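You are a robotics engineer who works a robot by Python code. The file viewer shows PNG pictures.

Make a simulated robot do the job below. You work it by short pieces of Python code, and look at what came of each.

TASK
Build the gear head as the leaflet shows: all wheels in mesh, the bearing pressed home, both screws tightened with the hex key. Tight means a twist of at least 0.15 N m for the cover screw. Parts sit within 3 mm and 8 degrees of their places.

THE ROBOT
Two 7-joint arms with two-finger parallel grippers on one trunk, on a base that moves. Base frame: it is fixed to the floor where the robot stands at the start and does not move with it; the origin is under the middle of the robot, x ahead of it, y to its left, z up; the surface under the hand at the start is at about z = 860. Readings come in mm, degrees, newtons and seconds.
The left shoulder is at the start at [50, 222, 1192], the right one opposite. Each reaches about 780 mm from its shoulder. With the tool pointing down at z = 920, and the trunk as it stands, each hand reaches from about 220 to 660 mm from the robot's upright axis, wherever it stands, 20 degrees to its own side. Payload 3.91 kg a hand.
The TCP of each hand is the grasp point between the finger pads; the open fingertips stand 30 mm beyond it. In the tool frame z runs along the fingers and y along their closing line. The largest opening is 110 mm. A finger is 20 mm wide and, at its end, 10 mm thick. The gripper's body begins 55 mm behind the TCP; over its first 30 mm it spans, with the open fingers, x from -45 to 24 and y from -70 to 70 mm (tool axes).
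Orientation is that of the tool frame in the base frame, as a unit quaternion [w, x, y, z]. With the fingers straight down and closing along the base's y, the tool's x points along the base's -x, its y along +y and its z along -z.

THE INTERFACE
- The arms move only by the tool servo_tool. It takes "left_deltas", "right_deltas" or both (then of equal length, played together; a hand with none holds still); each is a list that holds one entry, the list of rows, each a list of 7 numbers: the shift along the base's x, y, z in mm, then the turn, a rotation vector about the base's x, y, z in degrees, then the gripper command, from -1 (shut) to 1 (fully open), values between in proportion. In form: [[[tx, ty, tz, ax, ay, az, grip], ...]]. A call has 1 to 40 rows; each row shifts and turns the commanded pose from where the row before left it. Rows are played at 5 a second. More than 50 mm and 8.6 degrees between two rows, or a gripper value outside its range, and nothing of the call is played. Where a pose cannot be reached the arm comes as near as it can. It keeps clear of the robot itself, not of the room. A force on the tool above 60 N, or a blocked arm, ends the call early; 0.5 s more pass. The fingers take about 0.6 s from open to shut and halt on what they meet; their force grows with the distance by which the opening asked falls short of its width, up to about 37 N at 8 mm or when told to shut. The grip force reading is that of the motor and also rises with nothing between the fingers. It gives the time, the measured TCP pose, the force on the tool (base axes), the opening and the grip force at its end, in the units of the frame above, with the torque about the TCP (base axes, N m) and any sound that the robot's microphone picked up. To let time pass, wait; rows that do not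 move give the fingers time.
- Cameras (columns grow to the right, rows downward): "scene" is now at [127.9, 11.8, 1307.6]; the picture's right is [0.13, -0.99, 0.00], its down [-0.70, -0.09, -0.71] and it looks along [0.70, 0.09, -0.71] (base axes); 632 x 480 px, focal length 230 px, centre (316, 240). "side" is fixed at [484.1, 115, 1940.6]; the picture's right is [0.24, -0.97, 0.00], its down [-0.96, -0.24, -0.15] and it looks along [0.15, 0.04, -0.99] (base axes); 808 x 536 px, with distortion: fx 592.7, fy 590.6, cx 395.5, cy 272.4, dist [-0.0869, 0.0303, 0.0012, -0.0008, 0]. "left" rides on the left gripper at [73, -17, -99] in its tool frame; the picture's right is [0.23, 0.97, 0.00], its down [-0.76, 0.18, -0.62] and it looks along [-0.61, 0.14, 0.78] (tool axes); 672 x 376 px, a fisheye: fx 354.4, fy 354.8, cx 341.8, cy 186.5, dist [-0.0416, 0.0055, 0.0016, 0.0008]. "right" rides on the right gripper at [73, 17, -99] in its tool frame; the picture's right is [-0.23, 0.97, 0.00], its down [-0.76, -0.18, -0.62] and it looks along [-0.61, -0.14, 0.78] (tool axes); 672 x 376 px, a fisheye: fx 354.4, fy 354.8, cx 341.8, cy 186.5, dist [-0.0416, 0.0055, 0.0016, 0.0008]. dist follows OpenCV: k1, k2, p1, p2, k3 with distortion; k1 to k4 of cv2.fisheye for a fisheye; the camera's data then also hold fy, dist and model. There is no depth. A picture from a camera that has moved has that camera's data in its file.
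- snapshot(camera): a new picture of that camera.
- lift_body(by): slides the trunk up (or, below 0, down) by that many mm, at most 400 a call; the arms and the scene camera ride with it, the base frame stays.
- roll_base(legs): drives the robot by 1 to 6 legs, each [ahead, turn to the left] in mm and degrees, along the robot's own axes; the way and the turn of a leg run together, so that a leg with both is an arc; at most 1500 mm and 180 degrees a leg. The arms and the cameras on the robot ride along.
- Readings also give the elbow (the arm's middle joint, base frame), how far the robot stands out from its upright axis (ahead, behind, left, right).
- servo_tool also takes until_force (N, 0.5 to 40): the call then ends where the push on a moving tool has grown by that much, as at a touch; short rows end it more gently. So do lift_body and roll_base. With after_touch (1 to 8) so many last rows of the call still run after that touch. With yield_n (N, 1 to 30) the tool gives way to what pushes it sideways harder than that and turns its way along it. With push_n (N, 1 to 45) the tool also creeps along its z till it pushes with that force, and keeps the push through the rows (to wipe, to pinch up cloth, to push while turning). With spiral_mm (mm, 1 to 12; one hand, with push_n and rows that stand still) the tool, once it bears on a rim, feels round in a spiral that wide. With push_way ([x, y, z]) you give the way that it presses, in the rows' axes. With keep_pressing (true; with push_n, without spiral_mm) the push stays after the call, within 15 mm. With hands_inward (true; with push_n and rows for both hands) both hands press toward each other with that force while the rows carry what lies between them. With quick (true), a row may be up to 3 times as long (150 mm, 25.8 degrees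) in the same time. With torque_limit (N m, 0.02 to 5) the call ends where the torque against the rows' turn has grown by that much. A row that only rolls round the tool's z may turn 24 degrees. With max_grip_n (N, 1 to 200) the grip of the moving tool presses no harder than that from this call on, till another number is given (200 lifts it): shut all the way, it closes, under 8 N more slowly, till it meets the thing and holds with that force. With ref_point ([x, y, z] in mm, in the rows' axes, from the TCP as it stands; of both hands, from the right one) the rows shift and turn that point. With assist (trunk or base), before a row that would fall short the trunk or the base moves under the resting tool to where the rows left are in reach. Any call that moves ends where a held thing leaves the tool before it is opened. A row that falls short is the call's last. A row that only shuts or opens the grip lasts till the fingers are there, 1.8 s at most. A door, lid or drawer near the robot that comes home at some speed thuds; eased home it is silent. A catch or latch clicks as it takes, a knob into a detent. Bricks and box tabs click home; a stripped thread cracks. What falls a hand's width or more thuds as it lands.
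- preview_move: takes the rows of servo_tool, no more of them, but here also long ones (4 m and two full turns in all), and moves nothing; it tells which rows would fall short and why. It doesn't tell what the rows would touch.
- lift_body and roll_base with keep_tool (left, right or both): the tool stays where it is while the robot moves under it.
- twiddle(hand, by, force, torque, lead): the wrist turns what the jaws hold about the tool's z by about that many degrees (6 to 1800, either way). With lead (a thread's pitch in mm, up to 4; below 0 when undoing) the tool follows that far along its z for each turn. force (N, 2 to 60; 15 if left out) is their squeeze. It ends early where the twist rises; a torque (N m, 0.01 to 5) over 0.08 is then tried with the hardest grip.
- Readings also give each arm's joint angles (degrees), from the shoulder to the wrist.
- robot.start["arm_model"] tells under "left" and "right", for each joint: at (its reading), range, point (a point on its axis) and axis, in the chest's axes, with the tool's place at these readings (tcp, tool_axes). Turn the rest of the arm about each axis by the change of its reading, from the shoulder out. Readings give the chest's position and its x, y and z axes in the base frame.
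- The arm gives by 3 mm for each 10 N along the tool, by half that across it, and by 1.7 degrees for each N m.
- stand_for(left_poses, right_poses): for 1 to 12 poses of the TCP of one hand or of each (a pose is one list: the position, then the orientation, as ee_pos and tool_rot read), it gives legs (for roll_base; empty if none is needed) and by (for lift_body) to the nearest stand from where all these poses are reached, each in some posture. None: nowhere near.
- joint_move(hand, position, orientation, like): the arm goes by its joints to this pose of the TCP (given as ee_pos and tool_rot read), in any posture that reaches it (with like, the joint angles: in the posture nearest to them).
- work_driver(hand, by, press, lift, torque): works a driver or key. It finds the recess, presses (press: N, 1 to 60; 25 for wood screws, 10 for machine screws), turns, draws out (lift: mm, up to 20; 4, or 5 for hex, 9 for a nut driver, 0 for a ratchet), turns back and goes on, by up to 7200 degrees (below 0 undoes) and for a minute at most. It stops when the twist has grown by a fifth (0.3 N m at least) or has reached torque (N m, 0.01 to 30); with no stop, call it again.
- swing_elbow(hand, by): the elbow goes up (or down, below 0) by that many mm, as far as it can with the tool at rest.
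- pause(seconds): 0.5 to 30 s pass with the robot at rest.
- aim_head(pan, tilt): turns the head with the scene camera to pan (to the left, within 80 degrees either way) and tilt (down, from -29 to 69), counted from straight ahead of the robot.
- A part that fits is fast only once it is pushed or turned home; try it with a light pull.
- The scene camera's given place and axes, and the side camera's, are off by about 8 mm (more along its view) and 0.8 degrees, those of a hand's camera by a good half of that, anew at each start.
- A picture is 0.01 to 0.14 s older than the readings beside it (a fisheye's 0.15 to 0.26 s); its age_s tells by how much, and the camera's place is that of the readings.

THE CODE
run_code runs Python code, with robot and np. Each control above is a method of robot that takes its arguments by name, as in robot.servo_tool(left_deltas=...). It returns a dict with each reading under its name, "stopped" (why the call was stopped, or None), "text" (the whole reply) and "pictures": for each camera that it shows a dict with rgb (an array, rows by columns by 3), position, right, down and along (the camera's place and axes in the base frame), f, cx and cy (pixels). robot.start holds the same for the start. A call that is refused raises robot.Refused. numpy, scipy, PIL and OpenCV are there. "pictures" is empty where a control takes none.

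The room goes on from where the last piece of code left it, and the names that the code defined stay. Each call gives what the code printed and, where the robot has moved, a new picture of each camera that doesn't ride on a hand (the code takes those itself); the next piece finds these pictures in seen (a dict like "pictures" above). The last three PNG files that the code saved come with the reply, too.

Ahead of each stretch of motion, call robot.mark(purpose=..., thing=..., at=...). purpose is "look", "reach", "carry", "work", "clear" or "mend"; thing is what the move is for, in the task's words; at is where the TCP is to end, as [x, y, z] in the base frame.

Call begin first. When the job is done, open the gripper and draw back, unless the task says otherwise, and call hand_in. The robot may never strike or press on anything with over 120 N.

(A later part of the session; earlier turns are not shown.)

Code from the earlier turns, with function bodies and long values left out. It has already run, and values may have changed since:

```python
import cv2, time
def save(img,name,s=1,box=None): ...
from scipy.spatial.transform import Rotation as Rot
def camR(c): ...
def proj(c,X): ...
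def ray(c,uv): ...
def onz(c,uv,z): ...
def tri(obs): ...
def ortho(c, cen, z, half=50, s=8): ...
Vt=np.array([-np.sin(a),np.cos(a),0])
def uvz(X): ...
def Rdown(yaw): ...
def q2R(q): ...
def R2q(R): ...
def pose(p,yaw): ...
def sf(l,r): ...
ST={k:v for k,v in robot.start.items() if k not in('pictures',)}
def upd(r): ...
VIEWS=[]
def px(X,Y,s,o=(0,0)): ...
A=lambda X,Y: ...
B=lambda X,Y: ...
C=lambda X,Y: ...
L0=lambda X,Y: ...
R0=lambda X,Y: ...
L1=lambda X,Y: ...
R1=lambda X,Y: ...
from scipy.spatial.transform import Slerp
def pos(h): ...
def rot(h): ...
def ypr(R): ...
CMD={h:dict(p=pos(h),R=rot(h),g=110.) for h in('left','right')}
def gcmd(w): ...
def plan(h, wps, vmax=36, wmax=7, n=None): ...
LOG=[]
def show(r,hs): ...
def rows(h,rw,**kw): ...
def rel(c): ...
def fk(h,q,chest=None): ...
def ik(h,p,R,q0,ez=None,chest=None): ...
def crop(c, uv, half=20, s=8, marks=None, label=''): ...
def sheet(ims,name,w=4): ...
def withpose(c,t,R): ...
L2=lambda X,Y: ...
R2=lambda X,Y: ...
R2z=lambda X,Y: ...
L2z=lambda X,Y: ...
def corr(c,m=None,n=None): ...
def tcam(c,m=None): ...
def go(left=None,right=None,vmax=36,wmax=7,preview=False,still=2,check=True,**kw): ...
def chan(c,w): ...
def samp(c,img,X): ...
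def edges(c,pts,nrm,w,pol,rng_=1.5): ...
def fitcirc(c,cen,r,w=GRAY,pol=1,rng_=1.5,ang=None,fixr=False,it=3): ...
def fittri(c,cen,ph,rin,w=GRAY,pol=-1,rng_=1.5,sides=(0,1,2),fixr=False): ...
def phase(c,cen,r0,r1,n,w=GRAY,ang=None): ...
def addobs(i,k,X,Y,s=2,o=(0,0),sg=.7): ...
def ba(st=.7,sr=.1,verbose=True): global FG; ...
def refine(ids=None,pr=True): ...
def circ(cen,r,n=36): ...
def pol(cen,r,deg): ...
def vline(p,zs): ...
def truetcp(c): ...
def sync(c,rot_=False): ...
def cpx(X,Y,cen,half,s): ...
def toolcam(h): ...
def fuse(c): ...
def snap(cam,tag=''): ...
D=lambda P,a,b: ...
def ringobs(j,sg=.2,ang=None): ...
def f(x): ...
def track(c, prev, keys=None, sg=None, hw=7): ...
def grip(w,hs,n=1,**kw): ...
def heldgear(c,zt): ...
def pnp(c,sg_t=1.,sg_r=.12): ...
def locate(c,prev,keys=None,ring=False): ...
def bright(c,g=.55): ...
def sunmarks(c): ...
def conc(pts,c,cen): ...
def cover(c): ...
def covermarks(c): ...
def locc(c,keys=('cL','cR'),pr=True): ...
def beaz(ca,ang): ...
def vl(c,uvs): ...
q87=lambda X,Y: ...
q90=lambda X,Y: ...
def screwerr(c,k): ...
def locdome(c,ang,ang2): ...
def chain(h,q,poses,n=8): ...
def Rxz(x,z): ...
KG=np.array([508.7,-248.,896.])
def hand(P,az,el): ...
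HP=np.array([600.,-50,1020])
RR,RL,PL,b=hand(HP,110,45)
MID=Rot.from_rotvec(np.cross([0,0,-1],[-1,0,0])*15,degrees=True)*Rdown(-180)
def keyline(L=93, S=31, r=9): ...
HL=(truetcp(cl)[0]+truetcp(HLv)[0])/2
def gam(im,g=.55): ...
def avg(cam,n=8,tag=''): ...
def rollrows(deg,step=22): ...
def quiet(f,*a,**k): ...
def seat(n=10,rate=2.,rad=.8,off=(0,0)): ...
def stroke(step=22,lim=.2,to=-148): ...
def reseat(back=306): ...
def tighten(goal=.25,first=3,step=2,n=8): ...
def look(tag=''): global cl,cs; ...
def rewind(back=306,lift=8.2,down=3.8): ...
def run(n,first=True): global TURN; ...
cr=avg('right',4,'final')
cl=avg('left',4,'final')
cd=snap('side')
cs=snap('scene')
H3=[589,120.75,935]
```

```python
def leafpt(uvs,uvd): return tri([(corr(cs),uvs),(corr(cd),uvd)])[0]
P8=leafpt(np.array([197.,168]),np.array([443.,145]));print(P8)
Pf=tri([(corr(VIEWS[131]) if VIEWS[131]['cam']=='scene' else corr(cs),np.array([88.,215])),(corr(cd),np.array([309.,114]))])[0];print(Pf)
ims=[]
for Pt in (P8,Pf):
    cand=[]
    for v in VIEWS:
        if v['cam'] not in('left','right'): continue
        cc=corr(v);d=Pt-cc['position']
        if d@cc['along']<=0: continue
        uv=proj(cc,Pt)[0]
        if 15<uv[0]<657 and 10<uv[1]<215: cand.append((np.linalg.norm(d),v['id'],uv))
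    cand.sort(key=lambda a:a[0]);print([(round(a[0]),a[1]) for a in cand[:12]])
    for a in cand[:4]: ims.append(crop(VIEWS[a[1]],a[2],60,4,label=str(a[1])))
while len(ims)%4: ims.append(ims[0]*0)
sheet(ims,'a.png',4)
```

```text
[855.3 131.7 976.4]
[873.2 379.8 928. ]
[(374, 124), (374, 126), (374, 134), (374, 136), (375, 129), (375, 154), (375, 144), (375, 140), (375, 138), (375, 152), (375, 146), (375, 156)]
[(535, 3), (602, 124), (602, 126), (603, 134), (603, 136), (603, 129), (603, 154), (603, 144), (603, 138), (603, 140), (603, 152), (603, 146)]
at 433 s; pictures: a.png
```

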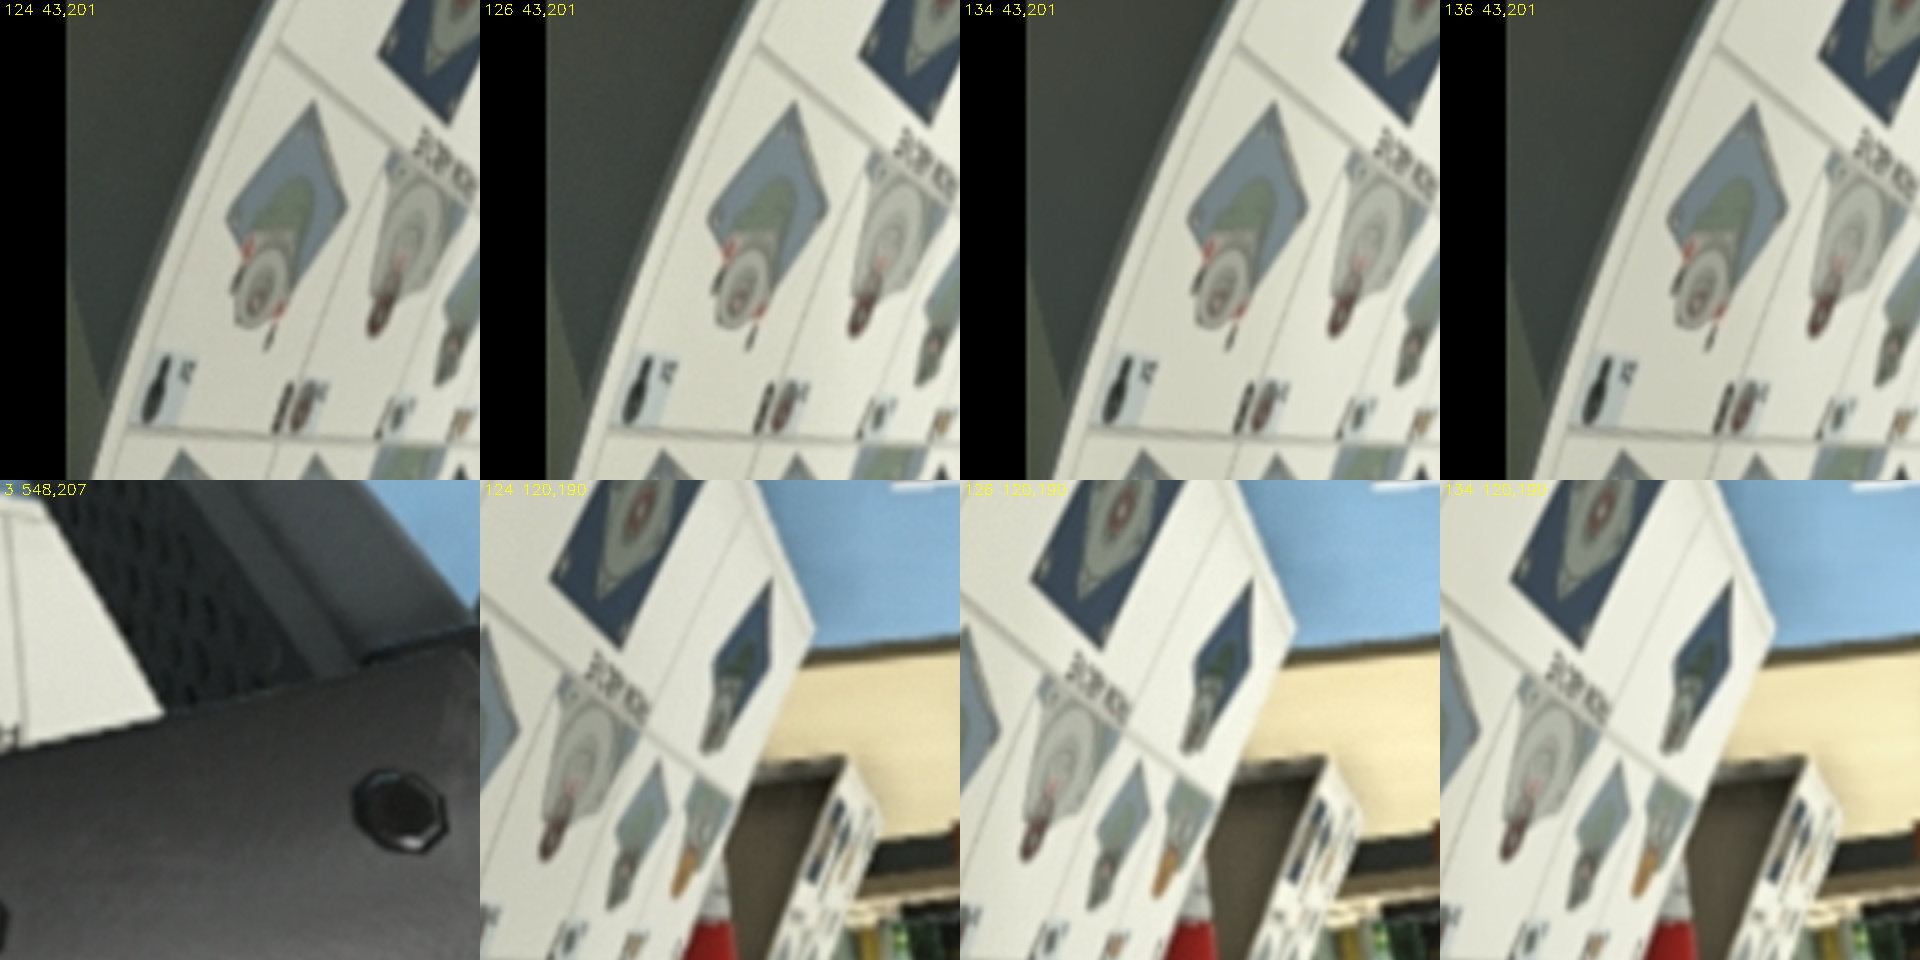

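```python
for l in LOG:
    if 'heard' in l['text']: print([x for x in l['text'].split('\n') if x.startswith(('clock','heard','stopped')) or 'mean force' in x or 'ee_pos' in x or 'touch' in x])
up=(P8-Pf)-((P8-Pf)@Vt)*Vt;up/=np.linalg.norm(up);print(up)
def rect(v,P,half=55,s=6):
    g=(np.arange(2*half*s)+.5)/s-half;A,B=np.meshgrid(g,g);X=P-A[...,None]*Vt-B[...,None]*up
    uv=proj(corr(v),X.reshape(-1,3)).reshape(len(g),len(g),2).astype(np.float32);return cv2.remap(v['rgb'],uv[...,0],uv[...,1],cv2.INTER_CUBIC)
cs8=avg('scene',6);cd8=avg('side',6)
sheet([rect(VIEWS[134],P8),rect(cs8,P8),rect(cd8,P8),rect(VIEWS[134],P8+95*Vt),rect(cs8,P8+95*Vt),rect(cd8,Pf)],'a.png',3)
```

```text
['clock: 140.1', 'left_ee_pos: [588.1, 121.0, 994.1]', 'left_mean force: [-1.78, 4.73, 35.99]', 'right_ee_pos: [559.1, -69.8, 1002.3]', 'right_mean force: [-0.01, 0.09, -0.05]', 'heard: snap']
[ 0.7 -0.2  0.7]
at 433 s; pictures: a.png
```

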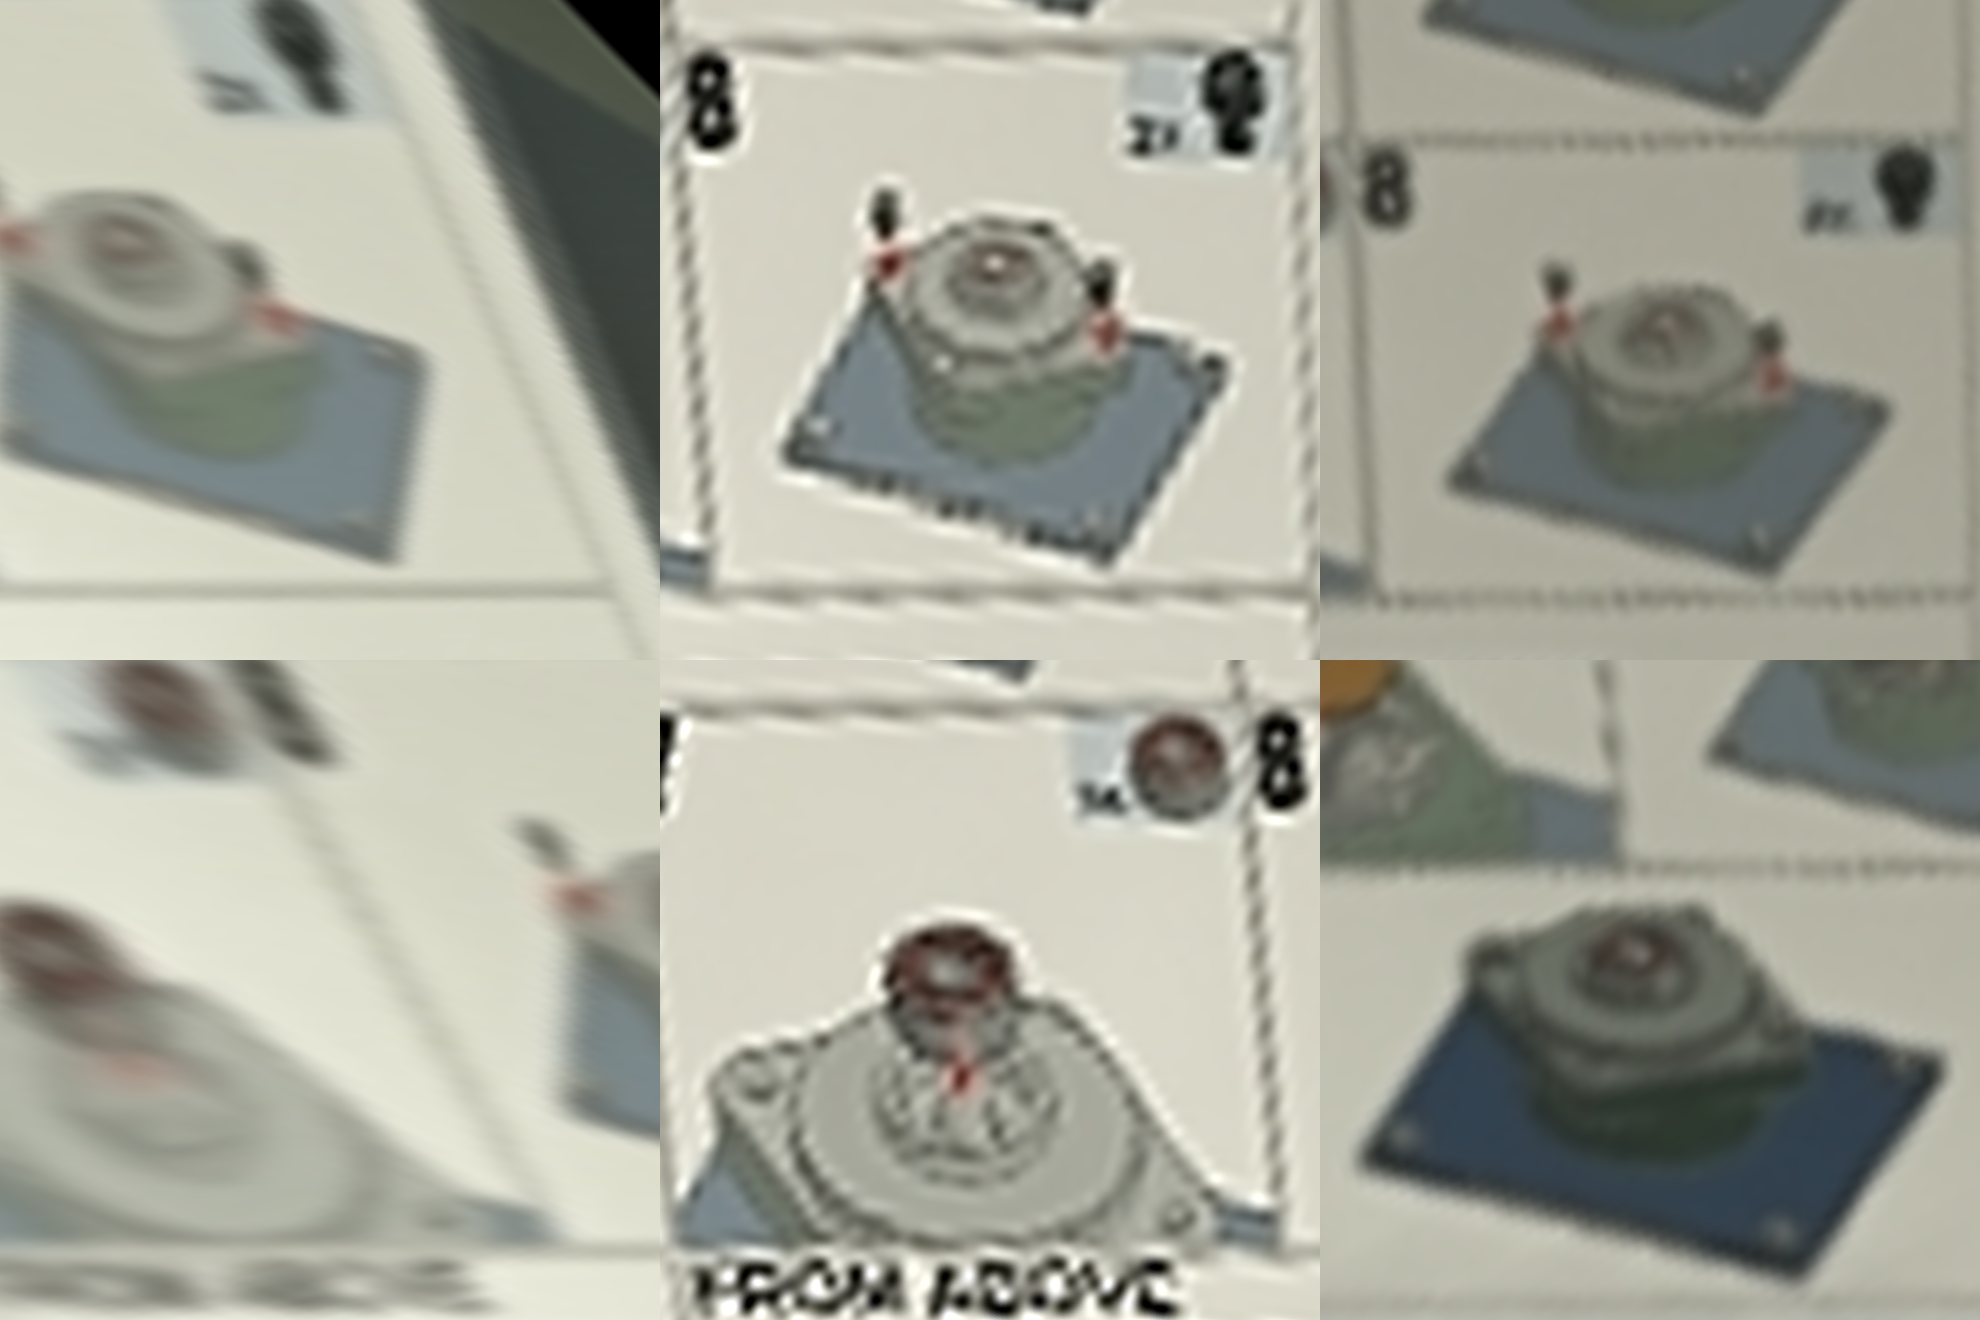

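Request:
hand_in()

```text
Handed in.
```

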